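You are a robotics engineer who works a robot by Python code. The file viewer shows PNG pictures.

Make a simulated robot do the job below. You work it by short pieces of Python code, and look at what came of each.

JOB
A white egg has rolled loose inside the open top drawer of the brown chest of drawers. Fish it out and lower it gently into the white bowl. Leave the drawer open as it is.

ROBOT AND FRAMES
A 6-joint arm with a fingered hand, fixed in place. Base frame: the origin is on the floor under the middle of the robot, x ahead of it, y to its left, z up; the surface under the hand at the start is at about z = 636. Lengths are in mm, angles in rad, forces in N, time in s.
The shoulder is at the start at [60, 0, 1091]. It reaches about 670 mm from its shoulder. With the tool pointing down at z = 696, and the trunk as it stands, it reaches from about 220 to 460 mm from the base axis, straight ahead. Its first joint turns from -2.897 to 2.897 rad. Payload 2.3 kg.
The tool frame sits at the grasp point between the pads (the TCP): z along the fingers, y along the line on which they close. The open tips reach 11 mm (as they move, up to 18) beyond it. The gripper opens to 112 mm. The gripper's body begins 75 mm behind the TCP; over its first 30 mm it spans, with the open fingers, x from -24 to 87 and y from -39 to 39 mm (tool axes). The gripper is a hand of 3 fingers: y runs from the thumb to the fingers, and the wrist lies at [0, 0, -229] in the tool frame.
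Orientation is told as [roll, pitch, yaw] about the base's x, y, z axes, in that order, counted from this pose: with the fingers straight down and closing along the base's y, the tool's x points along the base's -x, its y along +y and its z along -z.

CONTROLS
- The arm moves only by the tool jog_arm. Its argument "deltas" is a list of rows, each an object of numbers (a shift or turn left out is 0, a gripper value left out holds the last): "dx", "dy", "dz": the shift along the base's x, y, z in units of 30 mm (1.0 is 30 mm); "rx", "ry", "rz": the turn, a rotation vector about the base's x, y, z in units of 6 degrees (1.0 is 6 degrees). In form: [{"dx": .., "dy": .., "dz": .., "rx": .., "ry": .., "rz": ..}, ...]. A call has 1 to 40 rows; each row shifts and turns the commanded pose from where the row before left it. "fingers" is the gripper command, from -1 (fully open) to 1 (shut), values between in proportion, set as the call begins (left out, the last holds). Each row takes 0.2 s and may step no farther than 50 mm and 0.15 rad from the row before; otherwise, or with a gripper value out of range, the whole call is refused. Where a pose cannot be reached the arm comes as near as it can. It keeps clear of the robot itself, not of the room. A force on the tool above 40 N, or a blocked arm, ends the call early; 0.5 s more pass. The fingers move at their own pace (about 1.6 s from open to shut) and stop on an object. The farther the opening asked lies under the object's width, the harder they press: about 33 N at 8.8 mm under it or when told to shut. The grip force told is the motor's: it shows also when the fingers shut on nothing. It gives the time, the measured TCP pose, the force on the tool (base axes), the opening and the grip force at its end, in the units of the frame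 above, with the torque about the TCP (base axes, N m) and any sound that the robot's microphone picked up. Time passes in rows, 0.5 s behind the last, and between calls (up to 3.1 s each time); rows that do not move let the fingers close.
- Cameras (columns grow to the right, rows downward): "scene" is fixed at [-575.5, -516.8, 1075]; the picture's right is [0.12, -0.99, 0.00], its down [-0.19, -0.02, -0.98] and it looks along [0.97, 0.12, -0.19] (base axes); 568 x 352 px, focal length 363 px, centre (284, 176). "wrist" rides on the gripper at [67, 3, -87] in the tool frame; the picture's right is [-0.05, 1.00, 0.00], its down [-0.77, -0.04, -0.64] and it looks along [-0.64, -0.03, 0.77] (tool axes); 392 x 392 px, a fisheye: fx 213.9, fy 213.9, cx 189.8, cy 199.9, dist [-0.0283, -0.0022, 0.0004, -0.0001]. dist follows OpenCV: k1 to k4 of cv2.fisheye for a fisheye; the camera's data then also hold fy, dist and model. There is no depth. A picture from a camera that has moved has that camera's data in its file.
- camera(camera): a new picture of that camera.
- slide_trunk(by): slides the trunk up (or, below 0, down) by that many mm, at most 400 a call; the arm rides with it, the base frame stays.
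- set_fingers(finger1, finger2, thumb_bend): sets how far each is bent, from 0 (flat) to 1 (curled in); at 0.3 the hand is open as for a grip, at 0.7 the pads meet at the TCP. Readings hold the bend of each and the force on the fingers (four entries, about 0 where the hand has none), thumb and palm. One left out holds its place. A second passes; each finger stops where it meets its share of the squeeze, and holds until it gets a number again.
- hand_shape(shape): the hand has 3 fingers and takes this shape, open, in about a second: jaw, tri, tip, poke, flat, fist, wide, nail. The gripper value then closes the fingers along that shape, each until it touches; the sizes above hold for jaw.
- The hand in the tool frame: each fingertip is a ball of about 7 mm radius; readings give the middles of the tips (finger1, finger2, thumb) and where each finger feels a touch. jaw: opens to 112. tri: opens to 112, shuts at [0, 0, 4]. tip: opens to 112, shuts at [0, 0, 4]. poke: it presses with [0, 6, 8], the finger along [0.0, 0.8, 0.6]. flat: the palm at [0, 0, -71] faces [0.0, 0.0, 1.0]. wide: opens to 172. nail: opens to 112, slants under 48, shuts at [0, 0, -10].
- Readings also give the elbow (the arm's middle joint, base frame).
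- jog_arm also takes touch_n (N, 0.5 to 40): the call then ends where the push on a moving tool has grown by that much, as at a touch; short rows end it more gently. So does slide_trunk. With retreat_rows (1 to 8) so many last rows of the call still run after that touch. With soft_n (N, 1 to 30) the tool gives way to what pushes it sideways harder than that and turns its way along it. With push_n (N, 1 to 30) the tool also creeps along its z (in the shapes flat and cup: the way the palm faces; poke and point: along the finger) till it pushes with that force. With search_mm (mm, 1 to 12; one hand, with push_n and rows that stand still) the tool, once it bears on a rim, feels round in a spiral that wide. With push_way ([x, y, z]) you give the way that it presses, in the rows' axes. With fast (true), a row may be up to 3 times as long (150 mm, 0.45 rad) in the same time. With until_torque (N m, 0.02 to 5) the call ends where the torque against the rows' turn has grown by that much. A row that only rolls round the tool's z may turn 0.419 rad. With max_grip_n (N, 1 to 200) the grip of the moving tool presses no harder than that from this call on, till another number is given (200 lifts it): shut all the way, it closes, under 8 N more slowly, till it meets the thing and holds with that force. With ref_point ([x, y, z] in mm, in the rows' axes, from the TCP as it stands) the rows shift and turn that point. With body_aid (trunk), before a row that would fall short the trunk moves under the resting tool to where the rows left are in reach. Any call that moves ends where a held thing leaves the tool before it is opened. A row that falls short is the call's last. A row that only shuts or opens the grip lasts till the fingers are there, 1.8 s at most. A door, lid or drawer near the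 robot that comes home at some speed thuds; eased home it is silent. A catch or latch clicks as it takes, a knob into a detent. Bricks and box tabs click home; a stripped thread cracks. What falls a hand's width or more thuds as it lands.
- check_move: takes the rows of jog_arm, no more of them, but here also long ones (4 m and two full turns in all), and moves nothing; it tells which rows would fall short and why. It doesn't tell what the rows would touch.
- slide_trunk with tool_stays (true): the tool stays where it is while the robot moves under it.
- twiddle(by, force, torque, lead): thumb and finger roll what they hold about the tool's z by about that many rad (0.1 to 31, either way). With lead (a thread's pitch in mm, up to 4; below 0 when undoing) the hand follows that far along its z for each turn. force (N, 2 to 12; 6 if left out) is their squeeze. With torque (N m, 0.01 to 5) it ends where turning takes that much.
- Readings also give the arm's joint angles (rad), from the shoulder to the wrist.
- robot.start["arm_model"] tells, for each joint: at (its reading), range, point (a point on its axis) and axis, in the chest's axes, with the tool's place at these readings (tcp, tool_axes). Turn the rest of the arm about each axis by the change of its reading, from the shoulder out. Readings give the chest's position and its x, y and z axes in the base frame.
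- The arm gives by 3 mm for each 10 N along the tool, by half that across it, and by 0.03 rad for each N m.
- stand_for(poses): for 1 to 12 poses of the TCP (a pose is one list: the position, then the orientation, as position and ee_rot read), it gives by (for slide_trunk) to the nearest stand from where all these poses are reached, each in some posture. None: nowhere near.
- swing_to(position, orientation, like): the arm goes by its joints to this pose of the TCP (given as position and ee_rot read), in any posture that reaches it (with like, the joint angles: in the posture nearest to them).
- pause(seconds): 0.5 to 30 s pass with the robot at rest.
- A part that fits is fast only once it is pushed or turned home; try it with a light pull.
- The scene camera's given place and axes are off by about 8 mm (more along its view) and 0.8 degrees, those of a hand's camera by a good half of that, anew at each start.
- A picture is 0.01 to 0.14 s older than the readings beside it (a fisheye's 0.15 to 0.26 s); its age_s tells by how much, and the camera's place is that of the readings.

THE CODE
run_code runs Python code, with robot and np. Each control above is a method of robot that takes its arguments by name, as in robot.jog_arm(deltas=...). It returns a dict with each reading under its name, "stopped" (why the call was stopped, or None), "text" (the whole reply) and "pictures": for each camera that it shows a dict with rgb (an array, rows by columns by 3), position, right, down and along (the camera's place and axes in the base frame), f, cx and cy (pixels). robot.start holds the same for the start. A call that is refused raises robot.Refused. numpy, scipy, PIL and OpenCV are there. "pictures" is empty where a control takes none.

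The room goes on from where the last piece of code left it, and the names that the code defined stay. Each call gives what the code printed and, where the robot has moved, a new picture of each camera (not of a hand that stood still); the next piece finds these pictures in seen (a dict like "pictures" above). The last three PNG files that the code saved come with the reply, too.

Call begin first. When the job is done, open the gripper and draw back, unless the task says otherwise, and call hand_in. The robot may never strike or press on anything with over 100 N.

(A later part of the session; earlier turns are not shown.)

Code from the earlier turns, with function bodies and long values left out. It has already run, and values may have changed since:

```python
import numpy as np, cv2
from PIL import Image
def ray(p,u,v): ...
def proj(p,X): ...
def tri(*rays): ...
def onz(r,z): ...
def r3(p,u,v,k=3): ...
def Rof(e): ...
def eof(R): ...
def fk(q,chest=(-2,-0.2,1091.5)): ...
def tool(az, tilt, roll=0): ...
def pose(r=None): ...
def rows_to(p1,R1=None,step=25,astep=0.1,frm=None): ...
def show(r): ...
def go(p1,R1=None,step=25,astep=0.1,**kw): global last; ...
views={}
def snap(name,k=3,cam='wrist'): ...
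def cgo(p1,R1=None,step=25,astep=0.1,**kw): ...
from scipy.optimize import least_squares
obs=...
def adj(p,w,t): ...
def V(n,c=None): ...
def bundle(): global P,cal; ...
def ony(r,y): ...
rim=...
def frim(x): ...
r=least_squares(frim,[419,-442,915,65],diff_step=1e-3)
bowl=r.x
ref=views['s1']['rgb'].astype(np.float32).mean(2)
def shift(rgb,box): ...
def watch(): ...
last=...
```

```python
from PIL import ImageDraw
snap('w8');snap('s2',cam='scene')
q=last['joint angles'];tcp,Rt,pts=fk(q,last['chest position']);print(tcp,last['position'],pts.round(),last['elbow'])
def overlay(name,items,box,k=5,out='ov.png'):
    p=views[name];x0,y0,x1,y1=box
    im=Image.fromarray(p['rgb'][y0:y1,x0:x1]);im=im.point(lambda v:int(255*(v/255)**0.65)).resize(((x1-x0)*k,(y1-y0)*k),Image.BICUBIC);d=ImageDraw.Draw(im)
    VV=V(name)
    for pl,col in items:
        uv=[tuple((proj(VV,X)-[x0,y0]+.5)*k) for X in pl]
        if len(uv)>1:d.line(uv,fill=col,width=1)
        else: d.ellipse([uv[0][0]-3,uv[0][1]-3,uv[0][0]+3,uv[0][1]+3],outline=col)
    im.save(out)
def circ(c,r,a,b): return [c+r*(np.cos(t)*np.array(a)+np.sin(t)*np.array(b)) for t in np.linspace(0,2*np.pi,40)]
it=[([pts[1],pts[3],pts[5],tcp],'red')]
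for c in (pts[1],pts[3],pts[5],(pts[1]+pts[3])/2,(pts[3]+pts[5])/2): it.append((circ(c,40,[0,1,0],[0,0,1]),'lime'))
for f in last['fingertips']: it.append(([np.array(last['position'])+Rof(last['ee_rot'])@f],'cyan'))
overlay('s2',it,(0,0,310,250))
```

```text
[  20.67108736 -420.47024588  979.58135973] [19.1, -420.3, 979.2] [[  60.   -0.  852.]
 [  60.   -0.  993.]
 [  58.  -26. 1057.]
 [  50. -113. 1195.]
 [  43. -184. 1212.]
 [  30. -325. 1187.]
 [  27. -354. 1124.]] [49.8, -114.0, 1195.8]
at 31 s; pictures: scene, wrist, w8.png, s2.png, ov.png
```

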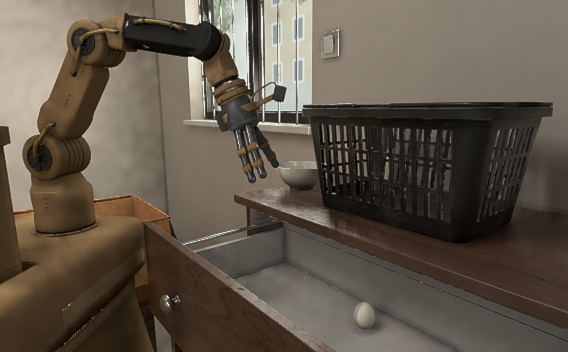

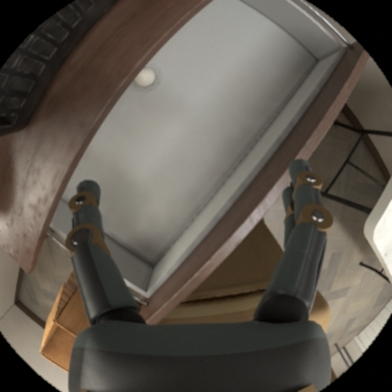

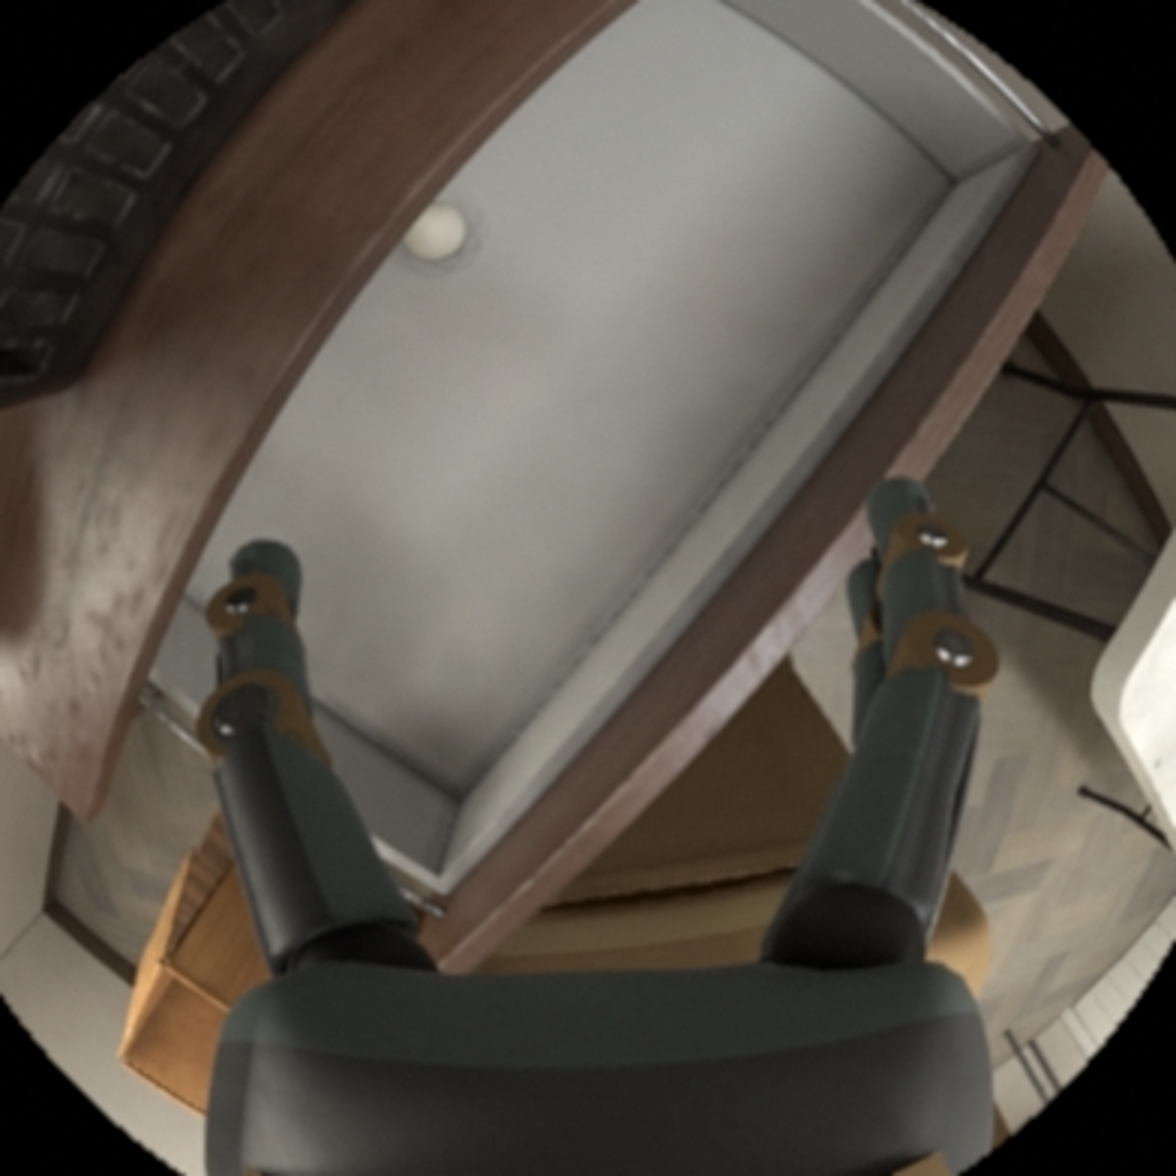

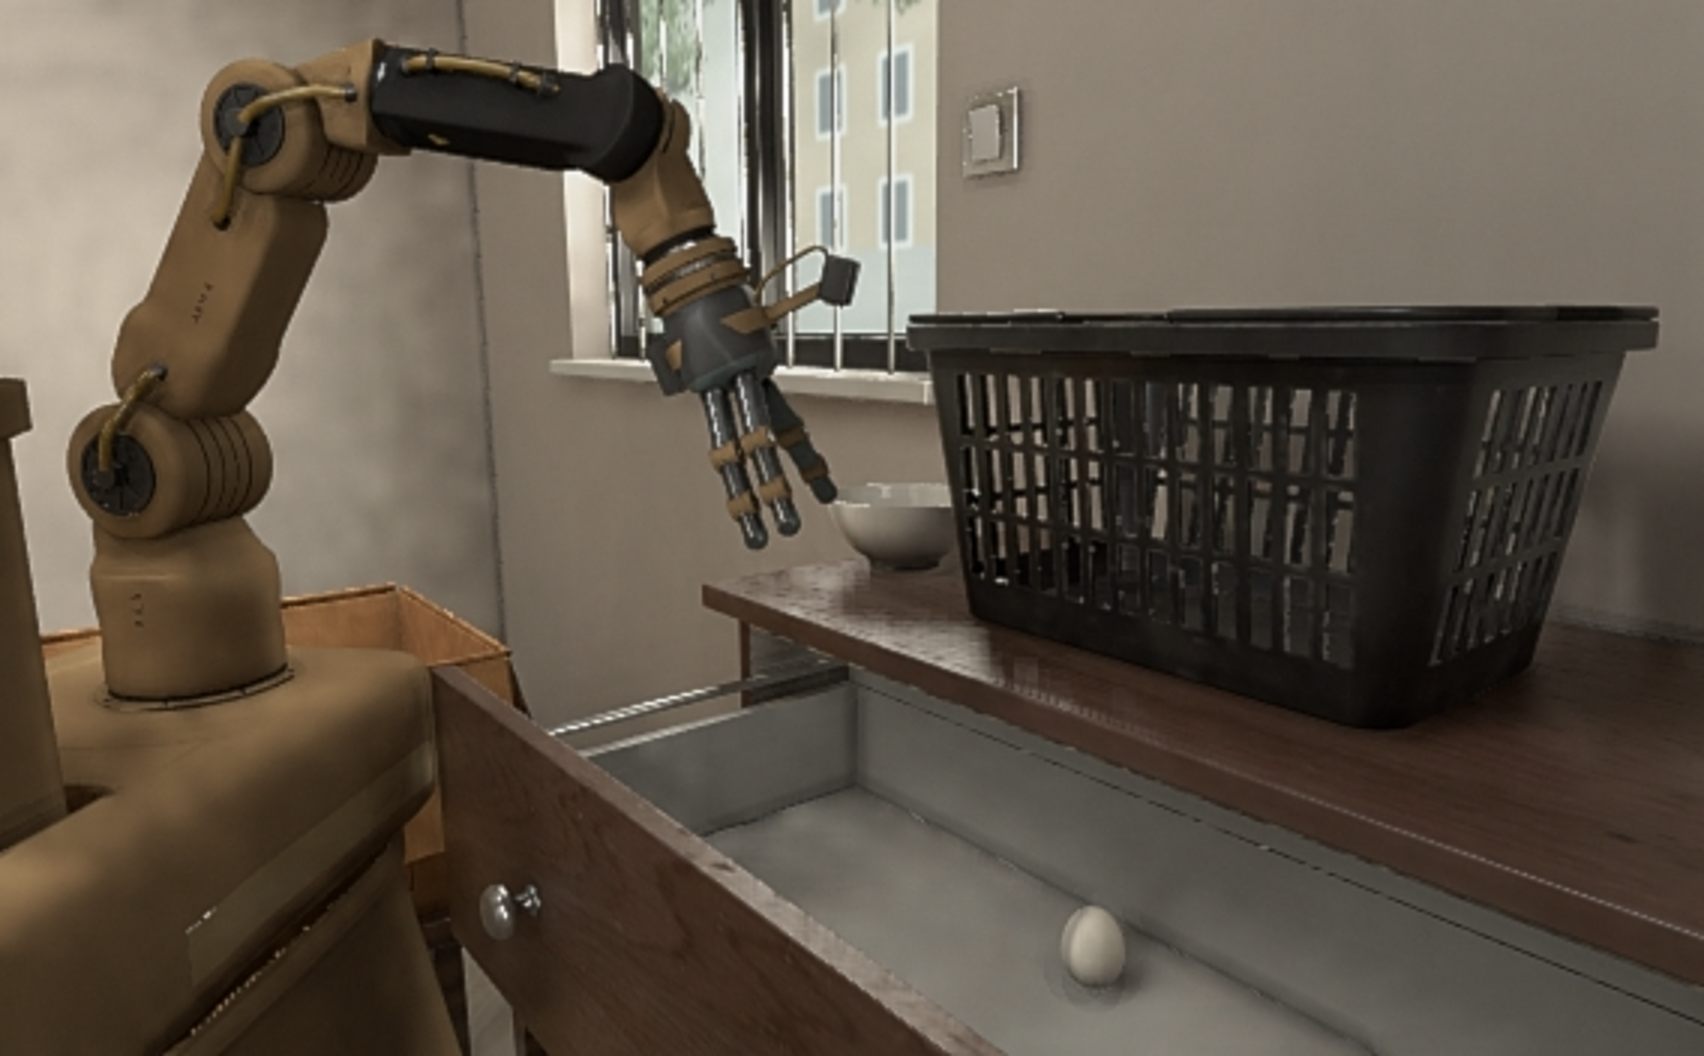

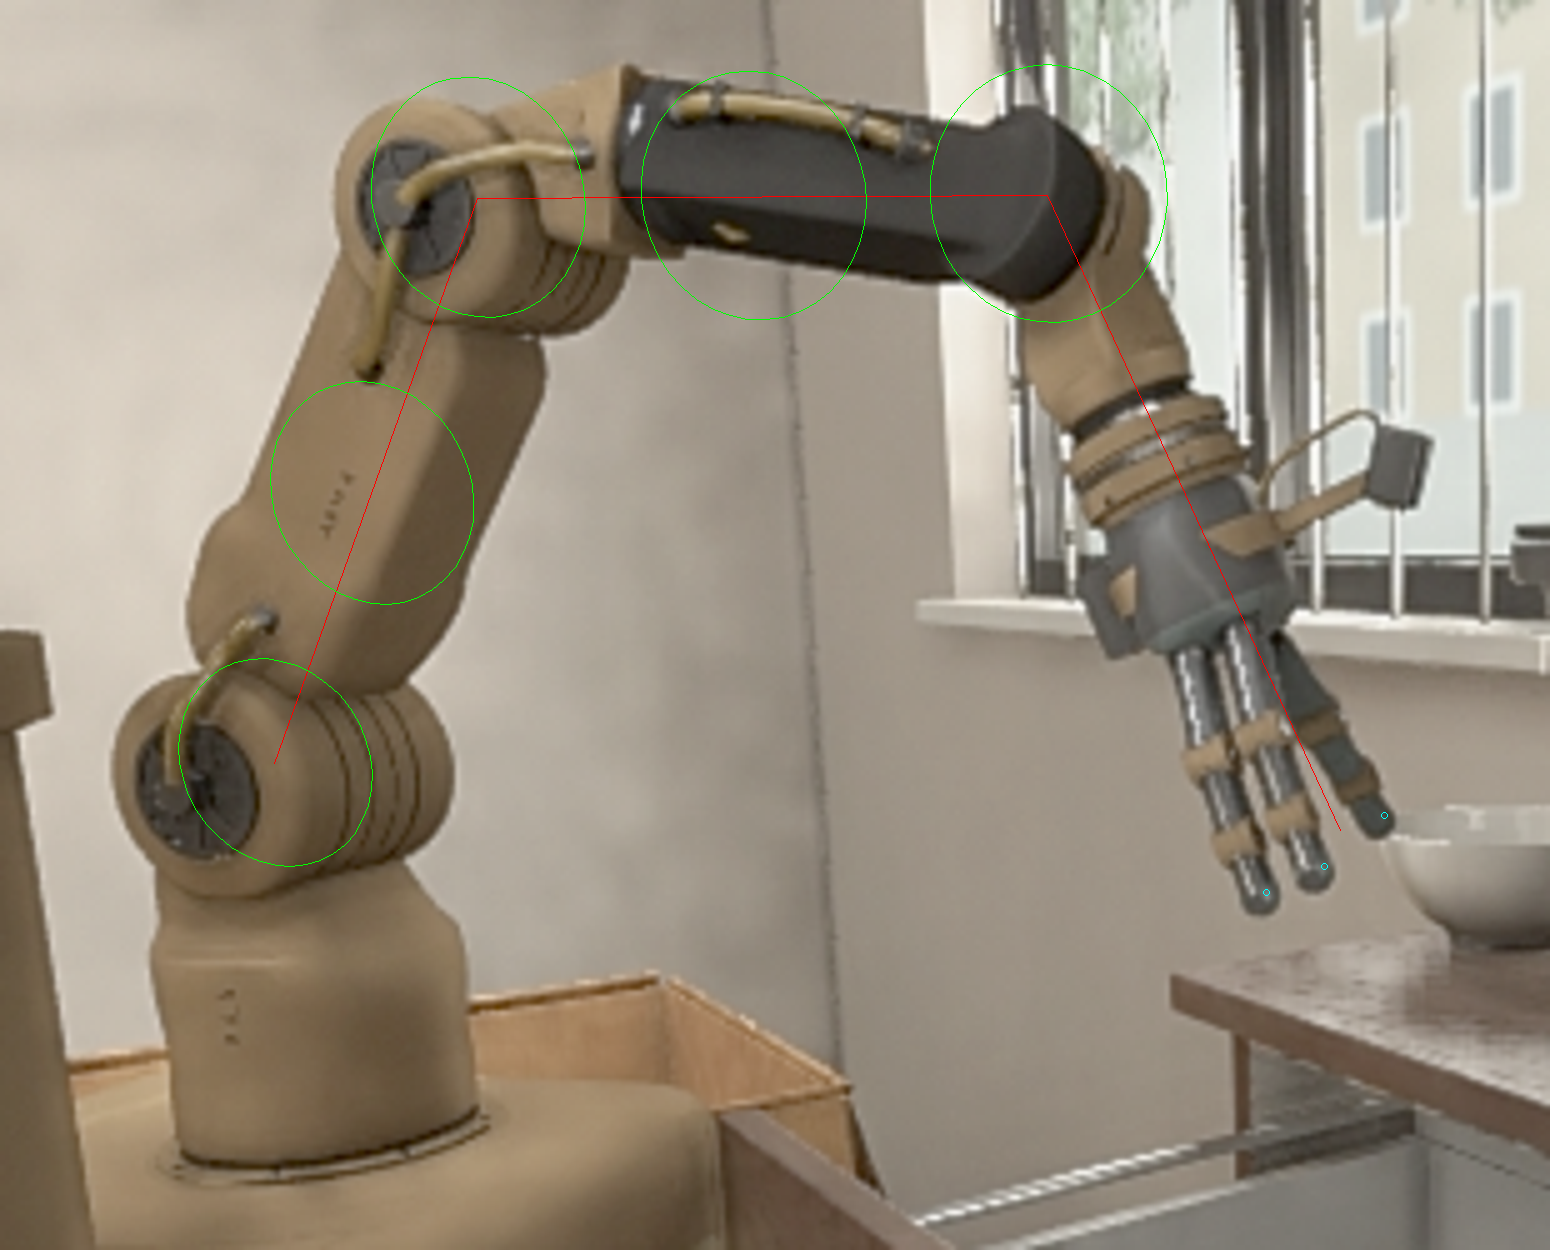

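```python
nv=np.array([.7071,-.7071,0]);uv_=np.array([-.7071,-.7071,0])
L1,L2=230.7,213.3
def arm(p,R,zs):
    S=np.array([59.8,-.3,zs]);W=np.array(p)-229*R[:,2];d=W-S;D=np.linalg.norm(d)
    if D>L1+L2-.5:return None
    e=d/D;lat=np.cross([0,0,1],e);lat/=np.linalg.norm(lat);up=np.cross(e,lat)
    a=(D*D+L1*L1-L2*L2)/(2*D);E=S+a*e+np.sqrt(L1*L1-a*a)*up
    f=(W-E)/L2;fu=np.cross(f,lat);c,sn=np.cos(.2),np.sin(.2)
    fa=c*f-sn*fu;fb=c*fu+sn*f   # forearm's roll axis
    return S,E,W,lat,fa,fb,D
def boxd(X,lo,hi):
    Y=np.c_[X@nv,X@uv_,X[:,2]];d=np.maximum(np.array(lo)-Y,Y-np.array(hi))
    return np.linalg.norm(np.maximum(d,0),axis=1)+np.minimum(d.max(1),0)
boxes={'front':([195,-35,600],[212,730,824]),'top':([438,-48,820],[920,760,846]),'floor':([212,0,600],[580,700,638]),'back':([565,0,600],[590,700,790]),
       'basket':([505,115,846],[860,610,1080])}
def spheres(p,R,zs,w=80):
    A=arm(p,R,zs)
    if A is None:return None
    S,E,W,lat,fa,fb,D=A;o=[]
    for t in np.linspace(0,1,14):
        for l in (-18,18):o.append((S+t*(E-S)+l*lat,38,'upper'))
    for l in (-25,0,25):o.append((E+l*lat,42,'elbow'))
    for t in np.linspace(0,150,10):o.append((W-t*fa,34 if t<120 else 38,'fore'))
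    for z in np.linspace(-229,-116,8):o.append((p+R@[0,0,z],35,'wrist'))
    for y in (-14,14):
        for z in (-100,-88):o.append((p+R@[0,y,z],28,'palm'))
    o.append((p+R@[-28,0,-88],14,'palm'))
    o.append((p+R@[74,3,-95],24,'cam'));o.append((p+R@[45,0,-105],18,'cam'))
    for t in np.linspace(0,1,5):
        y=(1-t)*28+t*(w/2+7);z=-70+t*74
        for x,sg in ((10,1),(-10,1),(0,-1)):o.append((p+R@[x,sg*y,z],7 if t==1 else 10,'finger'))
    return o,A
def clear(p,R,zs,w=80):
    r=spheres(np.array(p,float),R,zs,w)
    if r is None:return None
    o,A=r;X=np.array([a[0] for a in o]);rad=np.array([a[1] for a in o]);out={}
    for n,(lo,hi) in boxes.items():
        d=boxd(X,lo,hi)-rad;i=d.argmin();out[n]=(int(d[i]),o[i][2])
    fa,fb=A[4],A[5]
    out['bend']=int(np.degrees(np.arccos(fa@R[:,2])));out['dn']=int(np.degrees(np.arcsin(-fb@R[:,2])));out['D']=int(A[6])
    return out
print(clear(last['position'],Rof(last['ee_rot']),993.2))
egg=np.array([93,-599,665.])
for az in (-87,-75,-100):
  for tilt in (48,52,56,62,70):
    for zs in (850,875,900,930):
        c=clear(egg,tool(az,tilt,180),zs)
        if c:print(az,tilt,zs,{k:v for k,v in c.items() if k not in('back','basket')})
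```

```text
{'front': (151, 'finger'), 'top': (150, 'finger'), 'floor': (326, 'finger'), 'back': (278, 'finger'), 'basket': (150, 'finger'), 'bend': 51, 'dn': 51, 'D': 379}
-87 48 850 {'front': (17, 'upper'), 'top': (12, 'cam'), 'floor': (9, 'finger'), 'bend': 11, 'dn': 11, 'D': 430}
-87 48 875 {'front': (27, 'elbow'), 'top': (12, 'cam'), 'floor': (9, 'finger'), 'bend': 9, 'dn': 9, 'D': 433}
-87 48 900 {'front': (29, 'elbow'), 'top': (12, 'cam'), 'floor': (9, 'finger'), 'bend': 9, 'dn': 9, 'D': 437}
-87 52 850 {'front': (24, 'upper'), 'top': (14, 'cam'), 'floor': (9, 'finger'), 'bend': 1, 'dn': 1, 'D': 421}
-87 52 875 {'front': (34, 'upper'), 'top': (14, 'cam'), 'floor': (9, 'finger'), 'bend': 0, 'dn': 0, 'D': 424}
-87 52 900 {'front': (39, 'elbow'), 'top': (14, 'cam'), 'floor': (9, 'finger'), 'bend': 1, 'dn': -1, 'D': 429}
-87 52 930 {'front': (36, 'elbow'), 'top': (14, 'cam'), 'floor': (9, 'finger'), 'bend': 0, 'dn': 0, 'D': 437}
-87 56 850 {'front': (27, 'upper'), 'top': (16, 'cam'), 'floor': (9, 'finger'), 'bend': 7, 'dn': -7, 'D': 413}
-87 56 875 {'front': (37, 'upper'), 'top': (16, 'cam'), 'floor': (9, 'finger'), 'bend': 9, 'dn': -9, 'D': 417}
-87 56 900 {'front': (42, 'elbow'), 'top': (16, 'cam'), 'floor': (9, 'finger'), 'bend': 10, 'dn': -10, 'D': 423}
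-87 56 930 {'front': (41, 'elbow'), 'top': (16, 'cam'), 'floor': (9, 'finger'), 'bend': 9, 'dn': -9, 'D': 432}
-87 62 850 {'front': (26, 'upper'), 'top': (21, 'cam'), 'floor': (9, 'finger'), 'bend': 19, 'dn': -19, 'D': 404}
-87 62 875 {'front': (35, 'upper'), 'top': (21, 'cam'), 'floor': (9, 'finger'), 'bend': 21, 'dn': -21, 'D': 410}
-87 62 900 {'front': (39, 'elbow'), 'top': (21, 'cam'), 'floor': (9, 'finger'), 'bend': 22, 'dn': -22, 'D': 417}
-87 62 930 {'front': (37, 'elbow'), 'top': (21, 'cam'), 'floor': (9, 'finger'), 'bend': 21, 'dn': -21, 'D': 427}
-87 70 850 {'front': (18, 'upper'), 'top': (28, 'cam'), 'floor': (9, 'finger'), 'bend': 34, 'dn': -34, 'D': 398}
-87 70 875 {'front': (24, 'elbow'), 'top': (28, 'cam'), 'floor': (9, 'finger'), 'bend': 35, 'dn': -35, 'D': 406}
-87 70 900 {'front': (25, 'elbow'), 'top': (28, 'cam'), 'floor': (9, 'finger'), 'bend': 35, 'dn': -35, 'D': 415}
-87 70 930 {'front': (20, 'elbow'), 'top': (28, 'cam'), 'floor': (9, 'finger'), 'bend': 33, 'dn': -33, 'D': 427}
-75 48 850 {'front': (10, 'elbow'), 'top': (12, 'cam'), 'floor': (9, 'finger'), 'bend': 19, 'dn': 15, 'D': 435}
-75 48 875 {'front': (15, 'elbow'), 'top': (12, 'cam'), 'floor': (9, 'finger'), 'bend': 18, 'dn': 14, 'D': 438}
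-75 48 900 {'front': (11, 'elbow'), 'top': (12, 'cam'), 'floor': (9, 'finger'), 'bend': 19, 'dn': 15, 'D': 442}
-75 52 850 {'front': (20, 'upper'), 'top': (14, 'cam'), 'floor': (9, 'finger'), 'bend': 14, 'dn': 5, 'D': 426}
-75 52 875 {'front': (27, 'elbow'), 'top': (14, 'cam'), 'floor': (9, 'finger'), 'bend': 13, 'dn': 3, 'D': 430}
-75 52 900 {'front': (28, 'elbow'), 'top': (14, 'cam'), 'floor': (9, 'finger'), 'bend': 13, 'dn': 3, 'D': 434}
-75 52 930 {'front': (17, 'elbow'), 'top': (14, 'cam'), 'floor': (9, 'finger'), 'bend': 14, 'dn': 6, 'D': 442}
-75 56 850 {'front': (24, 'upper'), 'top': (16, 'cam'), 'floor': (9, 'finger'), 'bend': 14, 'dn': -3, 'D': 419}
-75 56 875 {'front': (31, 'elbow'), 'top': (16, 'cam'), 'floor': (9, 'finger'), 'bend': 15, 'dn': -5, 'D': 423}
-75 56 900 {'front': (33, 'elbow'), 'top': (16, 'cam'), 'floor': (9, 'finger'), 'bend': 15, 'dn': -5, 'D': 429}
-75 56 930 {'front': (28, 'elbow'), 'top': (16, 'cam'), 'floor': (9, 'finger'), 'bend': 14, 'dn': -4, 'D': 437}
-75 62 850 {'front': (20, 'fore'), 'top': (21, 'cam'), 'floor': (9, 'finger'), 'bend': 22, 'dn': -15, 'D': 411}
-75 62 875 {'front': (23, 'fore'), 'top': (21, 'cam'), 'floor': (9, 'finger'), 'bend': 23, 'dn': -16, 'D': 416}
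-75 62 900 {'front': (24, 'fore'), 'top': (21, 'cam'), 'floor': (9, 'finger'), 'bend': 23, 'dn': -17, 'D': 423}
-75 62 930 {'front': (21, 'fore'), 'top': (21, 'cam'), 'floor': (9, 'finger'), 'bend': 22, 'dn': -15, 'D': 433}
-75 70 850 {'front': (5, 'fore'), 'top': (29, 'cam'), 'floor': (9, 'finger'), 'bend': 34, 'dn': -29, 'D': 405}
-75 70 875 {'front': (6, 'fore'), 'top': (29, 'cam'), 'floor': (9, 'finger'), 'bend': 35, 'dn': -29, 'D': 413}
-75 70 900 {'front': (6, 'fore'), 'top': (29, 'cam'), 'floor': (9, 'finger'), 'bend': 35, 'dn': -29, 'D': 421}
-75 70 930 {'front': (1, 'fore'), 'top': (29, 'cam'), 'floor': (9, 'finger'), 'bend': 33, 'dn': -27, 'D': 433}
-100 48 850 {'front': (5, 'upper'), 'top': (5, 'wrist'), 'floor': (9, 'finger'), 'bend': 21, 'dn': 16, 'D': 436}
-100 48 875 {'front': (11, 'elbow'), 'top': (5, 'wrist'), 'floor': (9, 'finger'), 'bend': 20, 'dn': 15, 'D': 439}
-100 48 900 {'front': (4, 'elbow'), 'top': (5, 'wrist'), 'floor': (9, 'finger'), 'bend': 22, 'dn': 17, 'D': 443}
-100 52 850 {'front': (14, 'upper'), 'top': (14, 'cam'), 'floor': (9, 'finger'), 'bend': 15, 'dn': 5, 'D': 428}
-100 52 875 {'front': (24, 'elbow'), 'top': (14, 'cam'), 'floor': (9, 'finger'), 'bend': 15, 'dn': 4, 'D': 431}
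-100 52 900 {'front': (25, 'elbow'), 'top': (14, 'cam'), 'floor': (9, 'finger'), 'bend': 15, 'dn': 4, 'D': 436}
-100 56 850 {'front': (17, 'upper'), 'top': (16, 'cam'), 'floor': (9, 'finger'), 'bend': 16, 'dn': -2, 'D': 420}
-100 56 875 {'front': (28, 'upper'), 'top': (16, 'cam'), 'floor': (9, 'finger'), 'bend': 16, 'dn': -4, 'D': 424}
-100 56 900 {'front': (30, 'elbow'), 'top': (16, 'cam'), 'floor': (9, 'finger'), 'bend': 16, 'dn': -4, 'D': 430}
-100 56 930 {'front': (24, 'elbow'), 'top': (16, 'cam'), 'floor': (9, 'finger'), 'bend': 16, 'dn': -3, 'D': 438}
-100 62 850 {'front': (17, 'upper'), 'top': (21, 'cam'), 'floor': (9, 'finger'), 'bend': 22, 'dn': -14, 'D': 412}
-100 62 875 {'front': (27, 'upper'), 'top': (21, 'cam'), 'floor': (9, 'finger'), 'bend': 23, 'dn': -15, 'D': 418}
-100 62 900 {'front': (28, 'elbow'), 'top': (21, 'cam'), 'floor': (9, 'finger'), 'bend': 24, 'dn': -16, 'D': 424}
-100 62 930 {'front': (23, 'elbow'), 'top': (21, 'cam'), 'floor': (9, 'finger'), 'bend': 22, 'dn': -14, 'D': 434}
-100 70 850 {'front': (9, 'upper'), 'top': (28, 'cam'), 'floor': (9, 'finger'), 'bend': 34, 'dn': -28, 'D': 407}
-100 70 875 {'front': (15, 'elbow'), 'top': (28, 'cam'), 'floor': (9, 'finger'), 'bend': 35, 'dn': -28, 'D': 414}
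-100 70 900 {'front': (14, 'elbow'), 'top': (28, 'cam'), 'floor': (9, 'finger'), 'bend': 35, 'dn': -28, 'D': 423}
-100 70 930 {'front': (6, 'elbow'), 'top': (28, 'cam'), 'floor': (9, 'finger'), 'bend': 33, 'dn': -25, 'D': 435}
at 31 s; pictures: none, as the robot has not moved
```

```python
AZ=-86.8
def PR(r,z,az=None,lat=0):
    a=np.radians(AZ if az is None else az);return np.array([59.8+r*np.cos(a)-lat*np.sin(a),-.3+r*np.sin(a)+lat*np.cos(a),z])
RG=tool(AZ,62,180)
for r,z in [(450,980),(450,880),(450,830),(480,795),(510,760),(520,730),(525,700),(545,682),(570,675),(600,665),(600,680)]:
    print(r,z,clear(PR(r,z),RG,895))
cgo(PR(430,985),tool(AZ,25,180))
print(robot.check_move(deltas=rows_to(PR(460,985),RG,25,0.04))['text'])
```

```text
450 980 {'front': (120, 'upper'), 'top': (127, 'finger'), 'floor': (268, 'upper'), 'back': (235, 'finger'), 'basket': (86, 'finger'), 'bend': 7, 'dn': 7, 'D': 313}
450 880 {'front': (107, 'wrist'), 'top': (34, 'finger'), 'floor': (224, 'finger'), 'back': (169, 'finger'), 'basket': (86, 'finger'), 'bend': 19, 'dn': -19, 'D': 264}
450 830 {'front': (66, 'wrist'), 'top': (19, 'finger'), 'floor': (174, 'finger'), 'back': (150, 'finger'), 'basket': (87, 'finger'), 'bend': 32, 'dn': -32, 'D': 251}
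480 795 {'front': (50, 'wrist'), 'top': (16, 'finger'), 'floor': (139, 'finger'), 'back': (123, 'finger'), 'basket': (81, 'finger'), 'bend': 36, 'dn': -36, 'D': 277}
510 760 {'front': (39, 'wrist'), 'top': (35, 'cam'), 'floor': (104, 'finger'), 'back': (101, 'finger'), 'basket': (91, 'finger'), 'bend': 36, 'dn': -36, 'D': 309}
520 730 {'front': (33, 'wrist'), 'top': (22, 'cam'), 'floor': (74, 'finger'), 'back': (93, 'finger'), 'basket': (89, 'cam'), 'bend': 39, 'dn': -39, 'D': 322}
525 700 {'front': (30, 'fore'), 'top': (19, 'cam'), 'floor': (44, 'finger'), 'back': (90, 'finger'), 'basket': (91, 'cam'), 'bend': 41, 'dn': -41, 'D': 334}
545 682 {'front': (37, 'fore'), 'top': (15, 'cam'), 'floor': (26, 'finger'), 'back': (75, 'finger'), 'basket': (85, 'cam'), 'bend': 38, 'dn': -38, 'D': 358}
570 675 {'front': (45, 'fore'), 'top': (12, 'cam'), 'floor': (19, 'finger'), 'back': (56, 'finger'), 'basket': (73, 'cam'), 'bend': 31, 'dn': -31, 'D': 384}
600 665 {'front': (38, 'elbow'), 'top': (21, 'cam'), 'floor': (9, 'finger'), 'back': (34, 'finger'), 'basket': (65, 'cam'), 'bend': 21, 'dn': -21, 'D': 416}
600 680 {'front': (51, 'upper'), 'top': (6, 'cam'), 'floor': (24, 'finger'), 'back': (34, 'finger'), 'basket': (53, 'cam'), 'bend': 21, 'dn': -21, 'D': 412}
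{'t': 32.1, 'stopped': None, 'position': [86.9, -429.4, 986.7], 'ee_rot': [0.007, 0.431, 1.633], 'wrist_force': [0.5, 0.7, 0.4], 'grip_width': 112.2, 'grip_force': 0.1, 'joint angles': [1.501, 0.422, 0.0, 1.272, -0.344, 1.194, 1.26], 'elbow': [70.6, -121.0, 1190.8], 'chest position': [-1.2, -0.2, 993.2]}
every row is in reach
fingertips at the last pose, as now bent (base frame): [[21.0, -473.0, 990.0], [21.0, -463.0, 972.0], [146.0, -460.0, 982.0]]
at 32 s; pictures: scene, wrist
```

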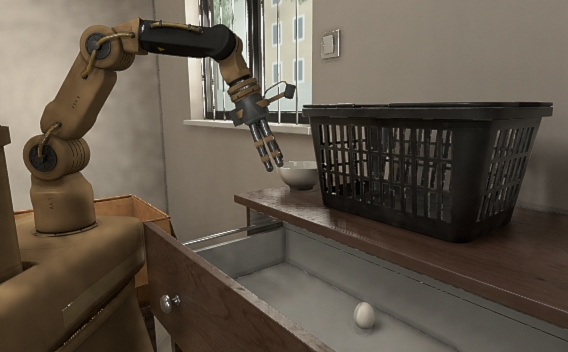

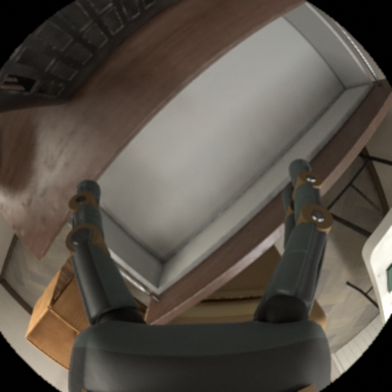

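```python
RG=tool(AZ,65,180)
cgo(PR(450,975),tool(AZ,50,180),25,0.05,fingers=-0.4)
print(clear(last['position'],Rof(last['ee_rot']),993))
cgo(PR(450,975),RG,25,0.03)
print(clear(last['position'],Rof(last['ee_rot']),993))
print(last['fingertips'])
```

```text
{'t': 34.2, 'stopped': None, 'position': [82.9, -449.1, 973.4], 'ee_rot': [-0.002, 0.88, 1.628], 'wrist_force': [0.5, -0.4, 0.6], 'grip_width': 74.9, 'grip_force': 0.0, 'joint angles': [1.522, 0.227, 0.0, 1.92, 0.028, 0.134, 1.47], 'elbow': [61.5, -79.9, 1212.8], 'chest position': [-1.3, -0.1, 993.2]}
{'front': (182, 'upper'), 'top': (121, 'finger'), 'floor': (318, 'finger'), 'back': (231, 'finger'), 'basket': (88, 'finger'), 'bend': 3, 'dn': 3, 'D': 300}
{'t': 36.3, 'stopped': None, 'position': [84.6, -449.0, 975.4], 'ee_rot': [-0.001, 1.131, 1.619], 'wrist_force': [0.2, -0.5, -0.4], 'grip_width': 74.9, 'grip_force': 0.0, 'joint angles': [1.51, 0.225, 0.0, 2.187, 0.143, -0.468, 1.67], 'elbow': [66.8, -80.8, 1211.5], 'chest position': [-1.3, 0.0, 993.2]}
{'front': (176, 'palm'), 'top': (123, 'finger'), 'floor': (319, 'finger'), 'back': (232, 'finger'), 'basket': (86, 'finger'), 'bend': 26, 'dn': -26, 'D': 255}
[[9.8, 44.8, 3.9], [-9.8, 45.6, 4.9], [0.6, -47.0, 3.1]]
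at 36 s; pictures: scene, wrist
```

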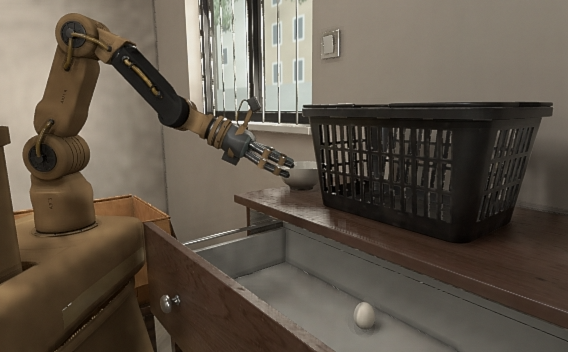

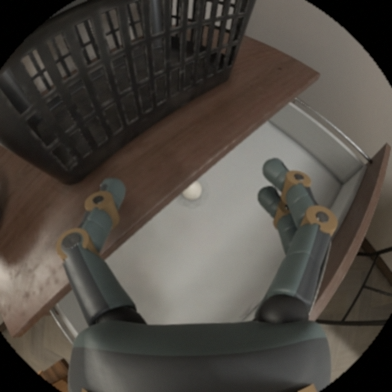

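```python
snap('w9')
cgo(PR(440,985),RG)
for i in range(4):
    last=robot.slide_trunk(by=-25)
    w=watch()
    print(last['stopped'],last['chest position'],last['chest axes'][2],last['position'],w['knob'],w['egg'])
    if last['stopped'] or w['knob'] is None or np.abs(w['knob']).max()>0.4: break
snap('w10');snap('s3',cam='scene')
```

```text
{'t': 37.5, 'stopped': None, 'position': [83.8, -442.6, 984.9], 'ee_rot': [-0.001, 1.131, 1.629], 'wrist_force': [-0.1, -0.7, 0.6], 'grip_width': 74.9, 'grip_force': 0.1, 'joint angles': [1.515, 0.171, 0.0, 2.208, 0.098, -0.428, 1.686], 'elbow': [63.2, -70.3, 1216.0], 'chest position': [-1.3, 0.0, 993.2]}
None [-1.0, 0.0, 969.3] [-0.0012, 0.0003, 1.0] [83.9, -442.3, 960.0] [-0.18 -0.09] [-0.06  0.29]
None [-0.4, 0.2, 941.0] [-0.0012, 0.0003, 1.0] [84.6, -441.1, 935.9] [-0.17 -0.08] [-0.03  0.28]
None [-1.5, -0.1, 917.8] [-0.0012, 0.0003, 1.0] [85.1, -442.1, 909.6] [-0.16  0.01] [-0.01  0.35]
None [-1.3, -0.0, 892.4] [-0.0012, 0.0003, 1.0] [84.8, -441.4, 885.6] [-0.19 -0.03] [-0.03  0.3 ]
at 42 s; pictures: scene, wrist, w9.png, w10.png, s3.png
```

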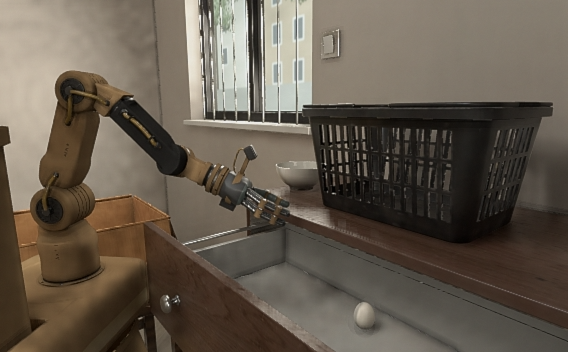

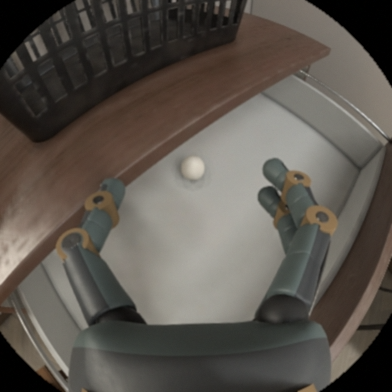

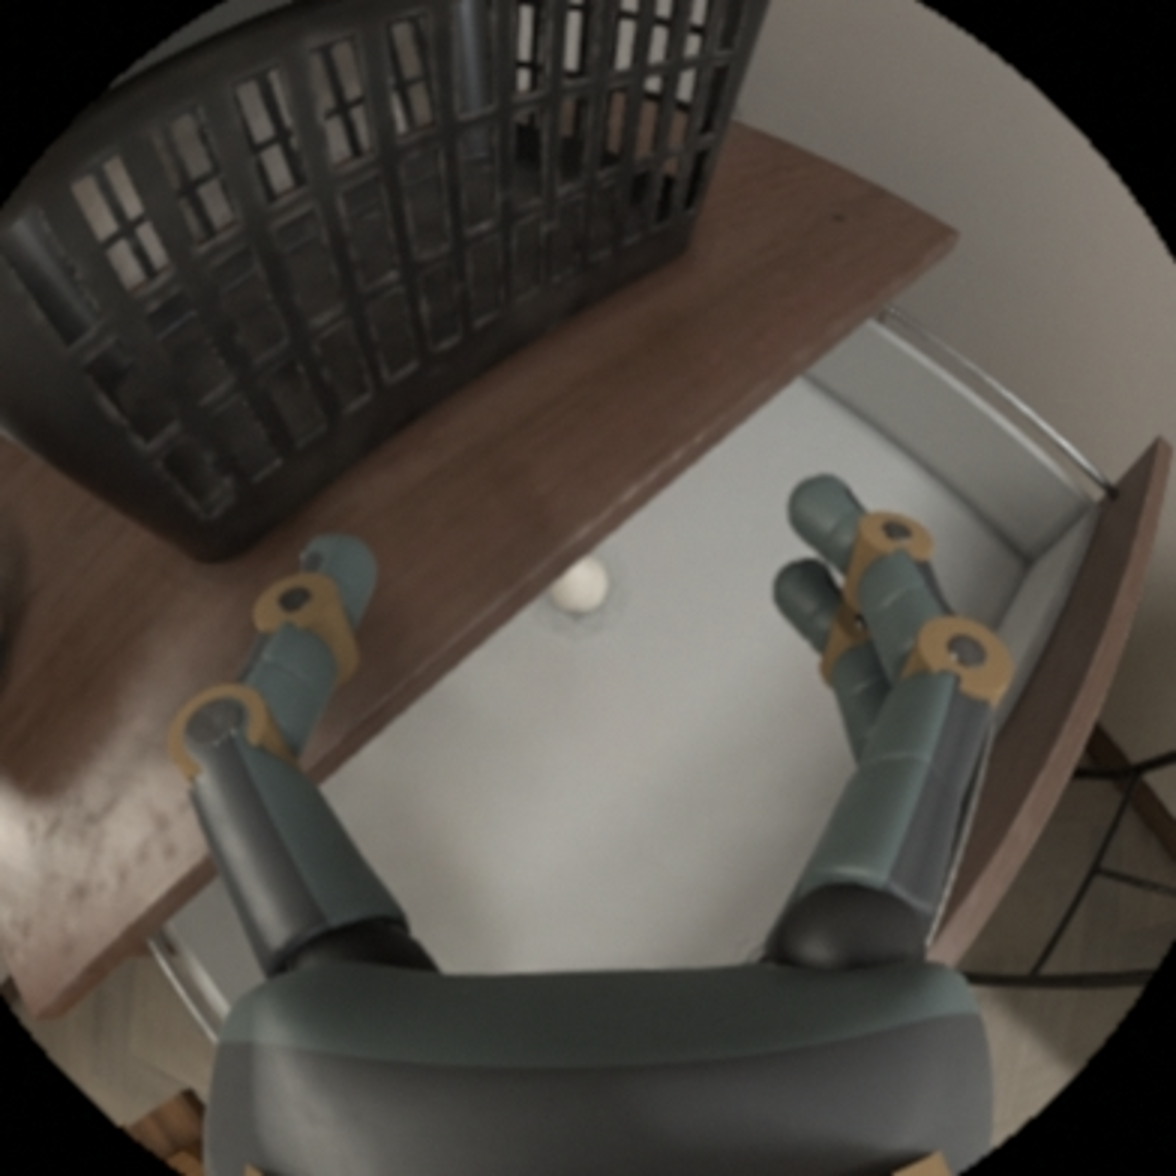

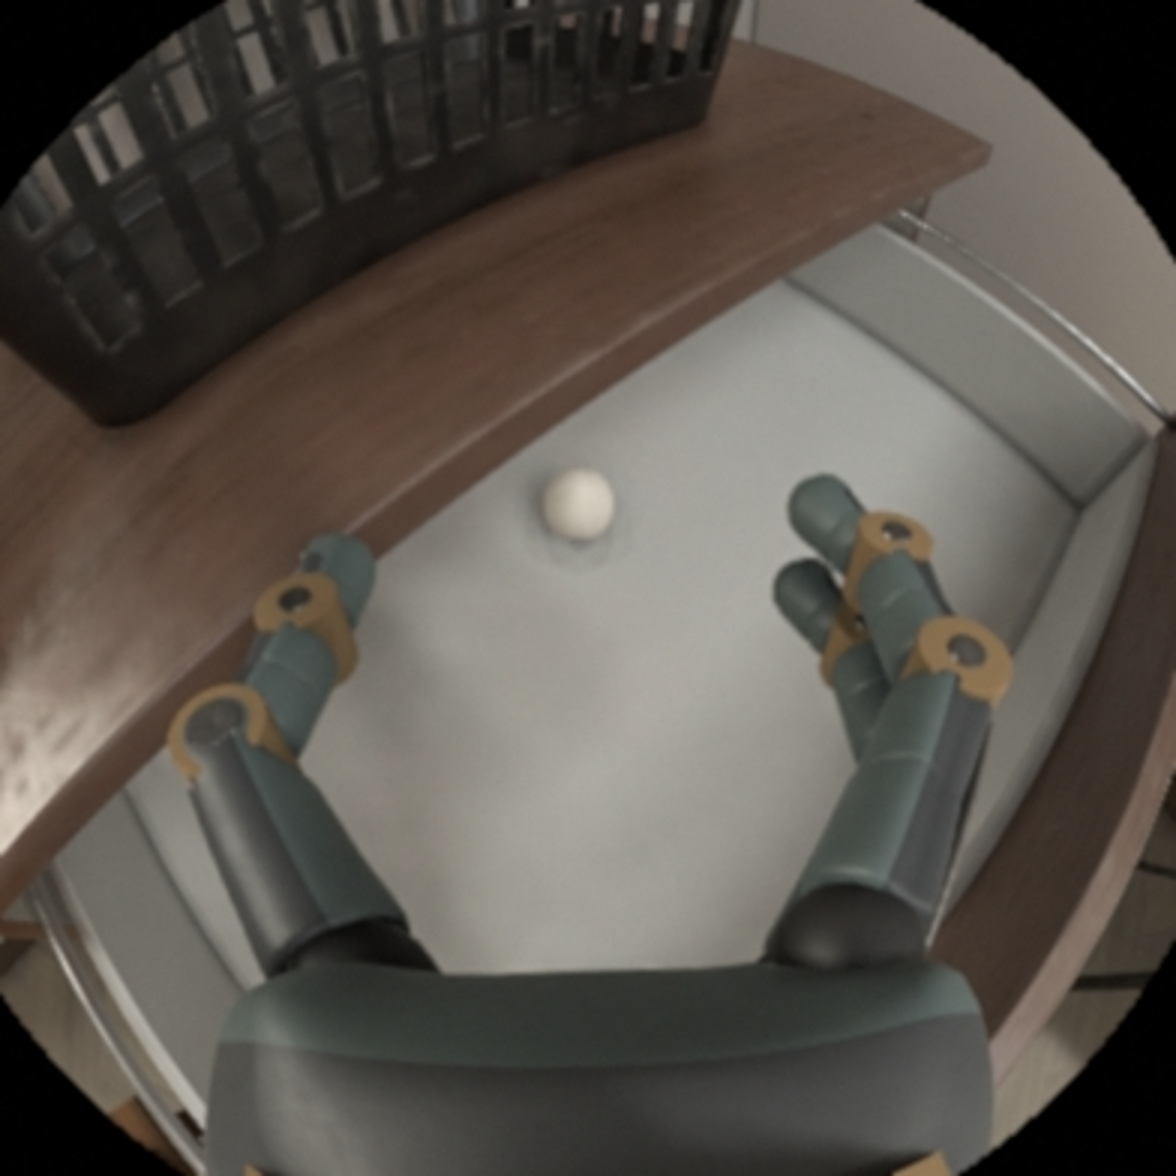

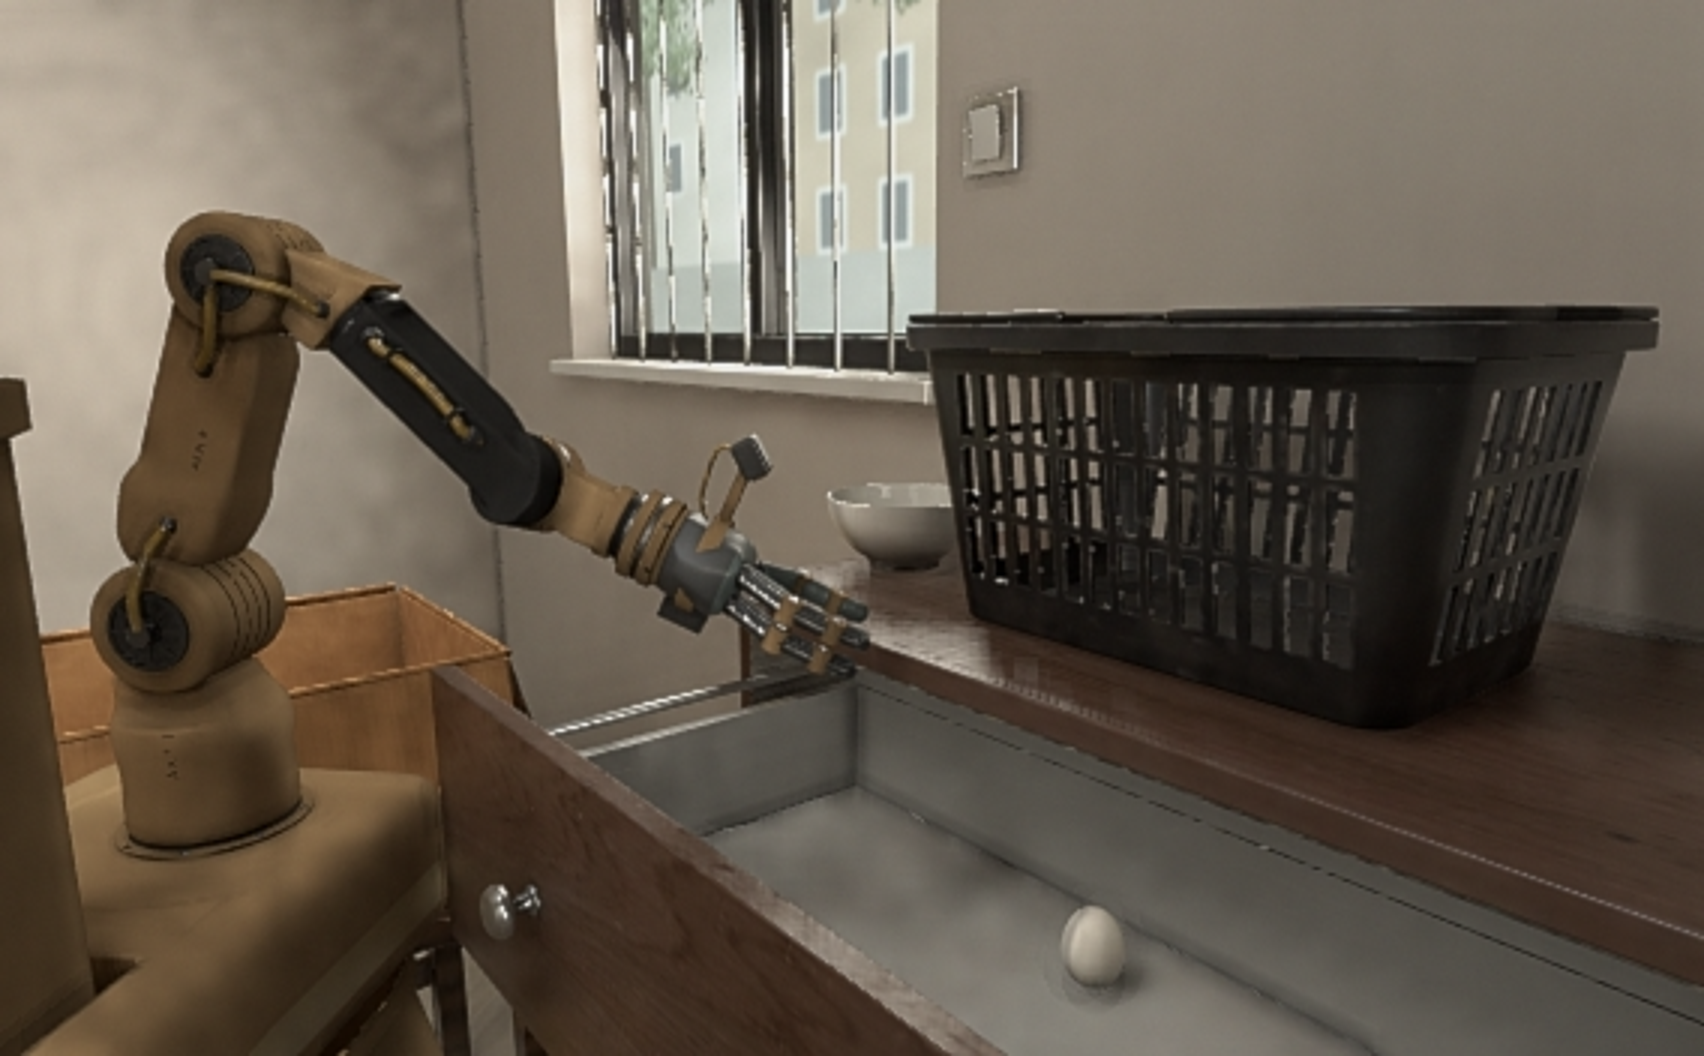

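```python
obs['egg']['w10']=(578,504);obs['egg']['w8']=(434,229)
obs['topc2'].update({'w9':(958,235),'w10':(990,149)})
obs['topc'].update({'w8':(86,820),'w9':(40,1017)})
obs['floorF2'].update({'w8':(953,185),'w9':(1030,560),'w10':(1081,506)})
obs['frontc2']['w9']=(1172,452);del obs['frontc2']['w6']
del obs['leg']
bundle()
for k in ('topc','topc2','frontc','frontc2','egg','floorc','floorF2'):print(k,P[k]@nv,P[k]@uv_,P[k][2])
ZS=892.4
def mc(r,z,t):
    c=clear(PR(r,z),tool(AZ,t,180),ZS,75)
    return min(c['front'][0],c['top'][0]),c
for z in (880,850,830,810,790,770,750,730,710,695,680):
    best=max(((mc(r,z,65)[0],r) for r in range(420,560,5)))
    print(z,best,mc(best[1],z,65)[1])
for r in (540,560,580,600):print(r,mc(r,672,65)[1])
```

```text
cal [-5.6000e-03  4.5000e-03 -3.8000e-03  7.7780e-01 -6.6180e-01 -4.1946e+00
  6.2000e-03  9.4000e-03  6.3000e-03  1.8904e+00 -2.4668e+00 -4.7887e+00]
egg [  93.5 -601.5  669.2] [0.2, 0.6, 0.3, 0.3, 0.4, 0.3, 0.7]
topc [ 344.1 -277.   845.1] [0.2, 0.6, 0.8, 0.2, 0.4, 0.8, 0.3, 0.3, 0.9, 0.3]
topc2 [-213.2 -840.6  844.5] [0.2, 0.9, 1.2, 0.8, 1.1]
topback [ 693.3 -605.2  827.6] [0.2, 0.3, 0.1]
frontc [ 162.  -114.1  824.3] [0.5, 0.8, 0.3, 0.8, 0.5, 0.7]
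frontc_in [ 171.6 -121.8  819.5] [0.7, 0.6, 0.7, 0.5, 0.7, 0.5]
knob [  13.7 -226.7  716.7] [0.3, 0.5, 1.5, 0.8, 0.2]
knob2 [-272.6 -511.8  706.8] [0.6, 0.2, 0.4]
floorc [ 399.5 -407.7  638.2] [0.2, 0.2]
boxc [514.7  -4.6 712.8] [0.6, 0.4, 0.1, 0.5, 1.0]
frontc2 [-378.2 -653.5  824.2] [0.2, 0.5, 0.7]
frontc2_in [-370.5 -665.9  820.3] [0.0, 0.0]
floorF2 [-319.4 -643.5  645.9] [0.8, 2.1, 1.9, 1.2, 0.6]
topc 439.22474153206724 -47.45977946862332 845.1013554816878
topc2 443.64227071580336 745.0878968890869 844.5144919164164
frontc 195.23548071743775 -33.91694875615003 824.3123898433928
frontc2 194.70115633843184 729.4913261769399 824.2299054989912
egg 491.44840830542825 359.25185799822435 669.2131630384009
floorc 570.7598229031918 5.745081249884225 638.1874430660969
floorF2 229.16806157827776 680.927251233236 645.8921362981428
880 (52, 420) {'front': (87, 'palm'), 'top': (52, 'finger'), 'floor': (224, 'finger'), 'back': (190, 'finger'), 'basket': (110, 'finger'), 'bend': 27, 'dn': -27, 'D': 228}
850 (43, 420) {'front': (63, 'wrist'), 'top': (43, 'finger'), 'floor': (194, 'finger'), 'back': (179, 'finger'), 'basket': (110, 'finger'), 'bend': 36, 'dn': -36, 'D': 219}
830 (43, 420) {'front': (46, 'wrist'), 'top': (43, 'finger'), 'floor': (174, 'finger'), 'back': (174, 'finger'), 'basket': (111, 'finger'), 'bend': 42, 'dn': -42, 'D': 215}
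810 (33, 435) {'front': (35, 'wrist'), 'top': (33, 'finger'), 'floor': (154, 'finger'), 'back': (159, 'finger'), 'basket': (105, 'finger'), 'bend': 45, 'dn': -45, 'D': 227}
790 (28, 465) {'front': (30, 'wrist'), 'top': (28, 'finger'), 'floor': (134, 'finger'), 'back': (136, 'finger'), 'basket': (94, 'finger'), 'bend': 45, 'dn': -45, 'D': 257}
770 (29, 505) {'front': (32, 'wrist'), 'top': (29, 'finger'), 'floor': (114, 'finger'), 'back': (106, 'finger'), 'basket': (87, 'finger'), 'bend': 41, 'dn': -41, 'D': 298}
750 (28, 515) {'front': (28, 'wrist'), 'top': (31, 'cam'), 'floor': (94, 'finger'), 'back': (99, 'finger'), 'basket': (97, 'cam'), 'bend': 42, 'dn': -42, 'D': 310}
730 (26, 520) {'front': (27, 'fore'), 'top': (26, 'cam'), 'floor': (74, 'finger'), 'back': (95, 'finger'), 'basket': (94, 'cam'), 'bend': 44, 'dn': -44, 'D': 319}
710 (23, 525) {'front': (26, 'fore'), 'top': (23, 'cam'), 'floor': (54, 'finger'), 'back': (91, 'finger'), 'basket': (93, 'cam'), 'bend': 45, 'dn': -45, 'D': 328}
695 (24, 525) {'front': (24, 'fore'), 'top': (26, 'cam'), 'floor': (39, 'finger'), 'back': (91, 'finger'), 'basket': (98, 'cam'), 'bend': 47, 'dn': -47, 'D': 333}
680 (26, 535) {'front': (26, 'fore'), 'top': (27, 'cam'), 'floor': (24, 'finger'), 'back': (84, 'finger'), 'basket': (97, 'cam'), 'bend': 46, 'dn': -46, 'D': 347}
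540 {'front': (28, 'fore'), 'top': (30, 'cam'), 'floor': (16, 'finger'), 'back': (80, 'finger'), 'basket': (98, 'cam'), 'bend': 45, 'dn': -45, 'D': 354}
560 {'front': (35, 'fore'), 'top': (21, 'cam'), 'floor': (16, 'finger'), 'back': (65, 'finger'), 'basket': (86, 'cam'), 'bend': 39, 'dn': -39, 'D': 373}
580 {'front': (42, 'fore'), 'top': (17, 'cam'), 'floor': (16, 'finger'), 'back': (50, 'finger'), 'basket': (74, 'cam'), 'bend': 33, 'dn': -33, 'D': 392}
600 {'front': (41, 'elbow'), 'top': (16, 'cam'), 'floor': (16, 'finger'), 'back': (35, 'finger'), 'basket': (64, 'cam'), 'bend': 26, 'dn': -26, 'D': 411}
at 42 s; pictures: none, as the robot has not moved
```

```python
def path(wps,R,step=12,astep=0.05,**kw):
    global last
    rows=[];frm=pose()
    for p in wps:
        rows+=rows_to(p,R,step,astep,frm);frm=(np.array(p,float),R)
    t=robot.check_move(deltas=rows)['text']
    if not t.startswith('every row'):
        print('NOT MOVED',t);return None
    last=robot.jog_arm(deltas=rows,**kw);show(last)
    print(clear(last['position'],Rof(last['ee_rot']),last['chest position'][2],75),watch()['knob'])
    return last
path([PR(432,830),PR(442,808),PR(468,790),PR(503,769)],RG,touch_n=5)
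snap('w11');snap('s4',cam='scene')
```

```text
{'t': 48.9, 'stopped': None, 'position': [88.8, -503.6, 769.1], 'ee_rot': [-0.004, 1.133, 1.628], 'wrist_force': [-0.1, -0.6, 0.6], 'grip_width': 74.9, 'grip_force': 0.0, 'joint angles': [1.517, 0.737, 0.0, 1.943, 0.192, -0.777, 1.777], 'elbow': [67.0, -175.9, 1041.7], 'chest position': [-1.3, -0.3, 892.5]}
{'front': (31, 'wrist'), 'top': (30, 'finger'), 'floor': (113, 'finger'), 'back': (106, 'finger'), 'basket': (88, 'finger'), 'bend': 41, 'dn': -41, 'D': 297} [-0.2  -0.05]
at 50 s; pictures: scene, wrist, w11.png, s4.png
```

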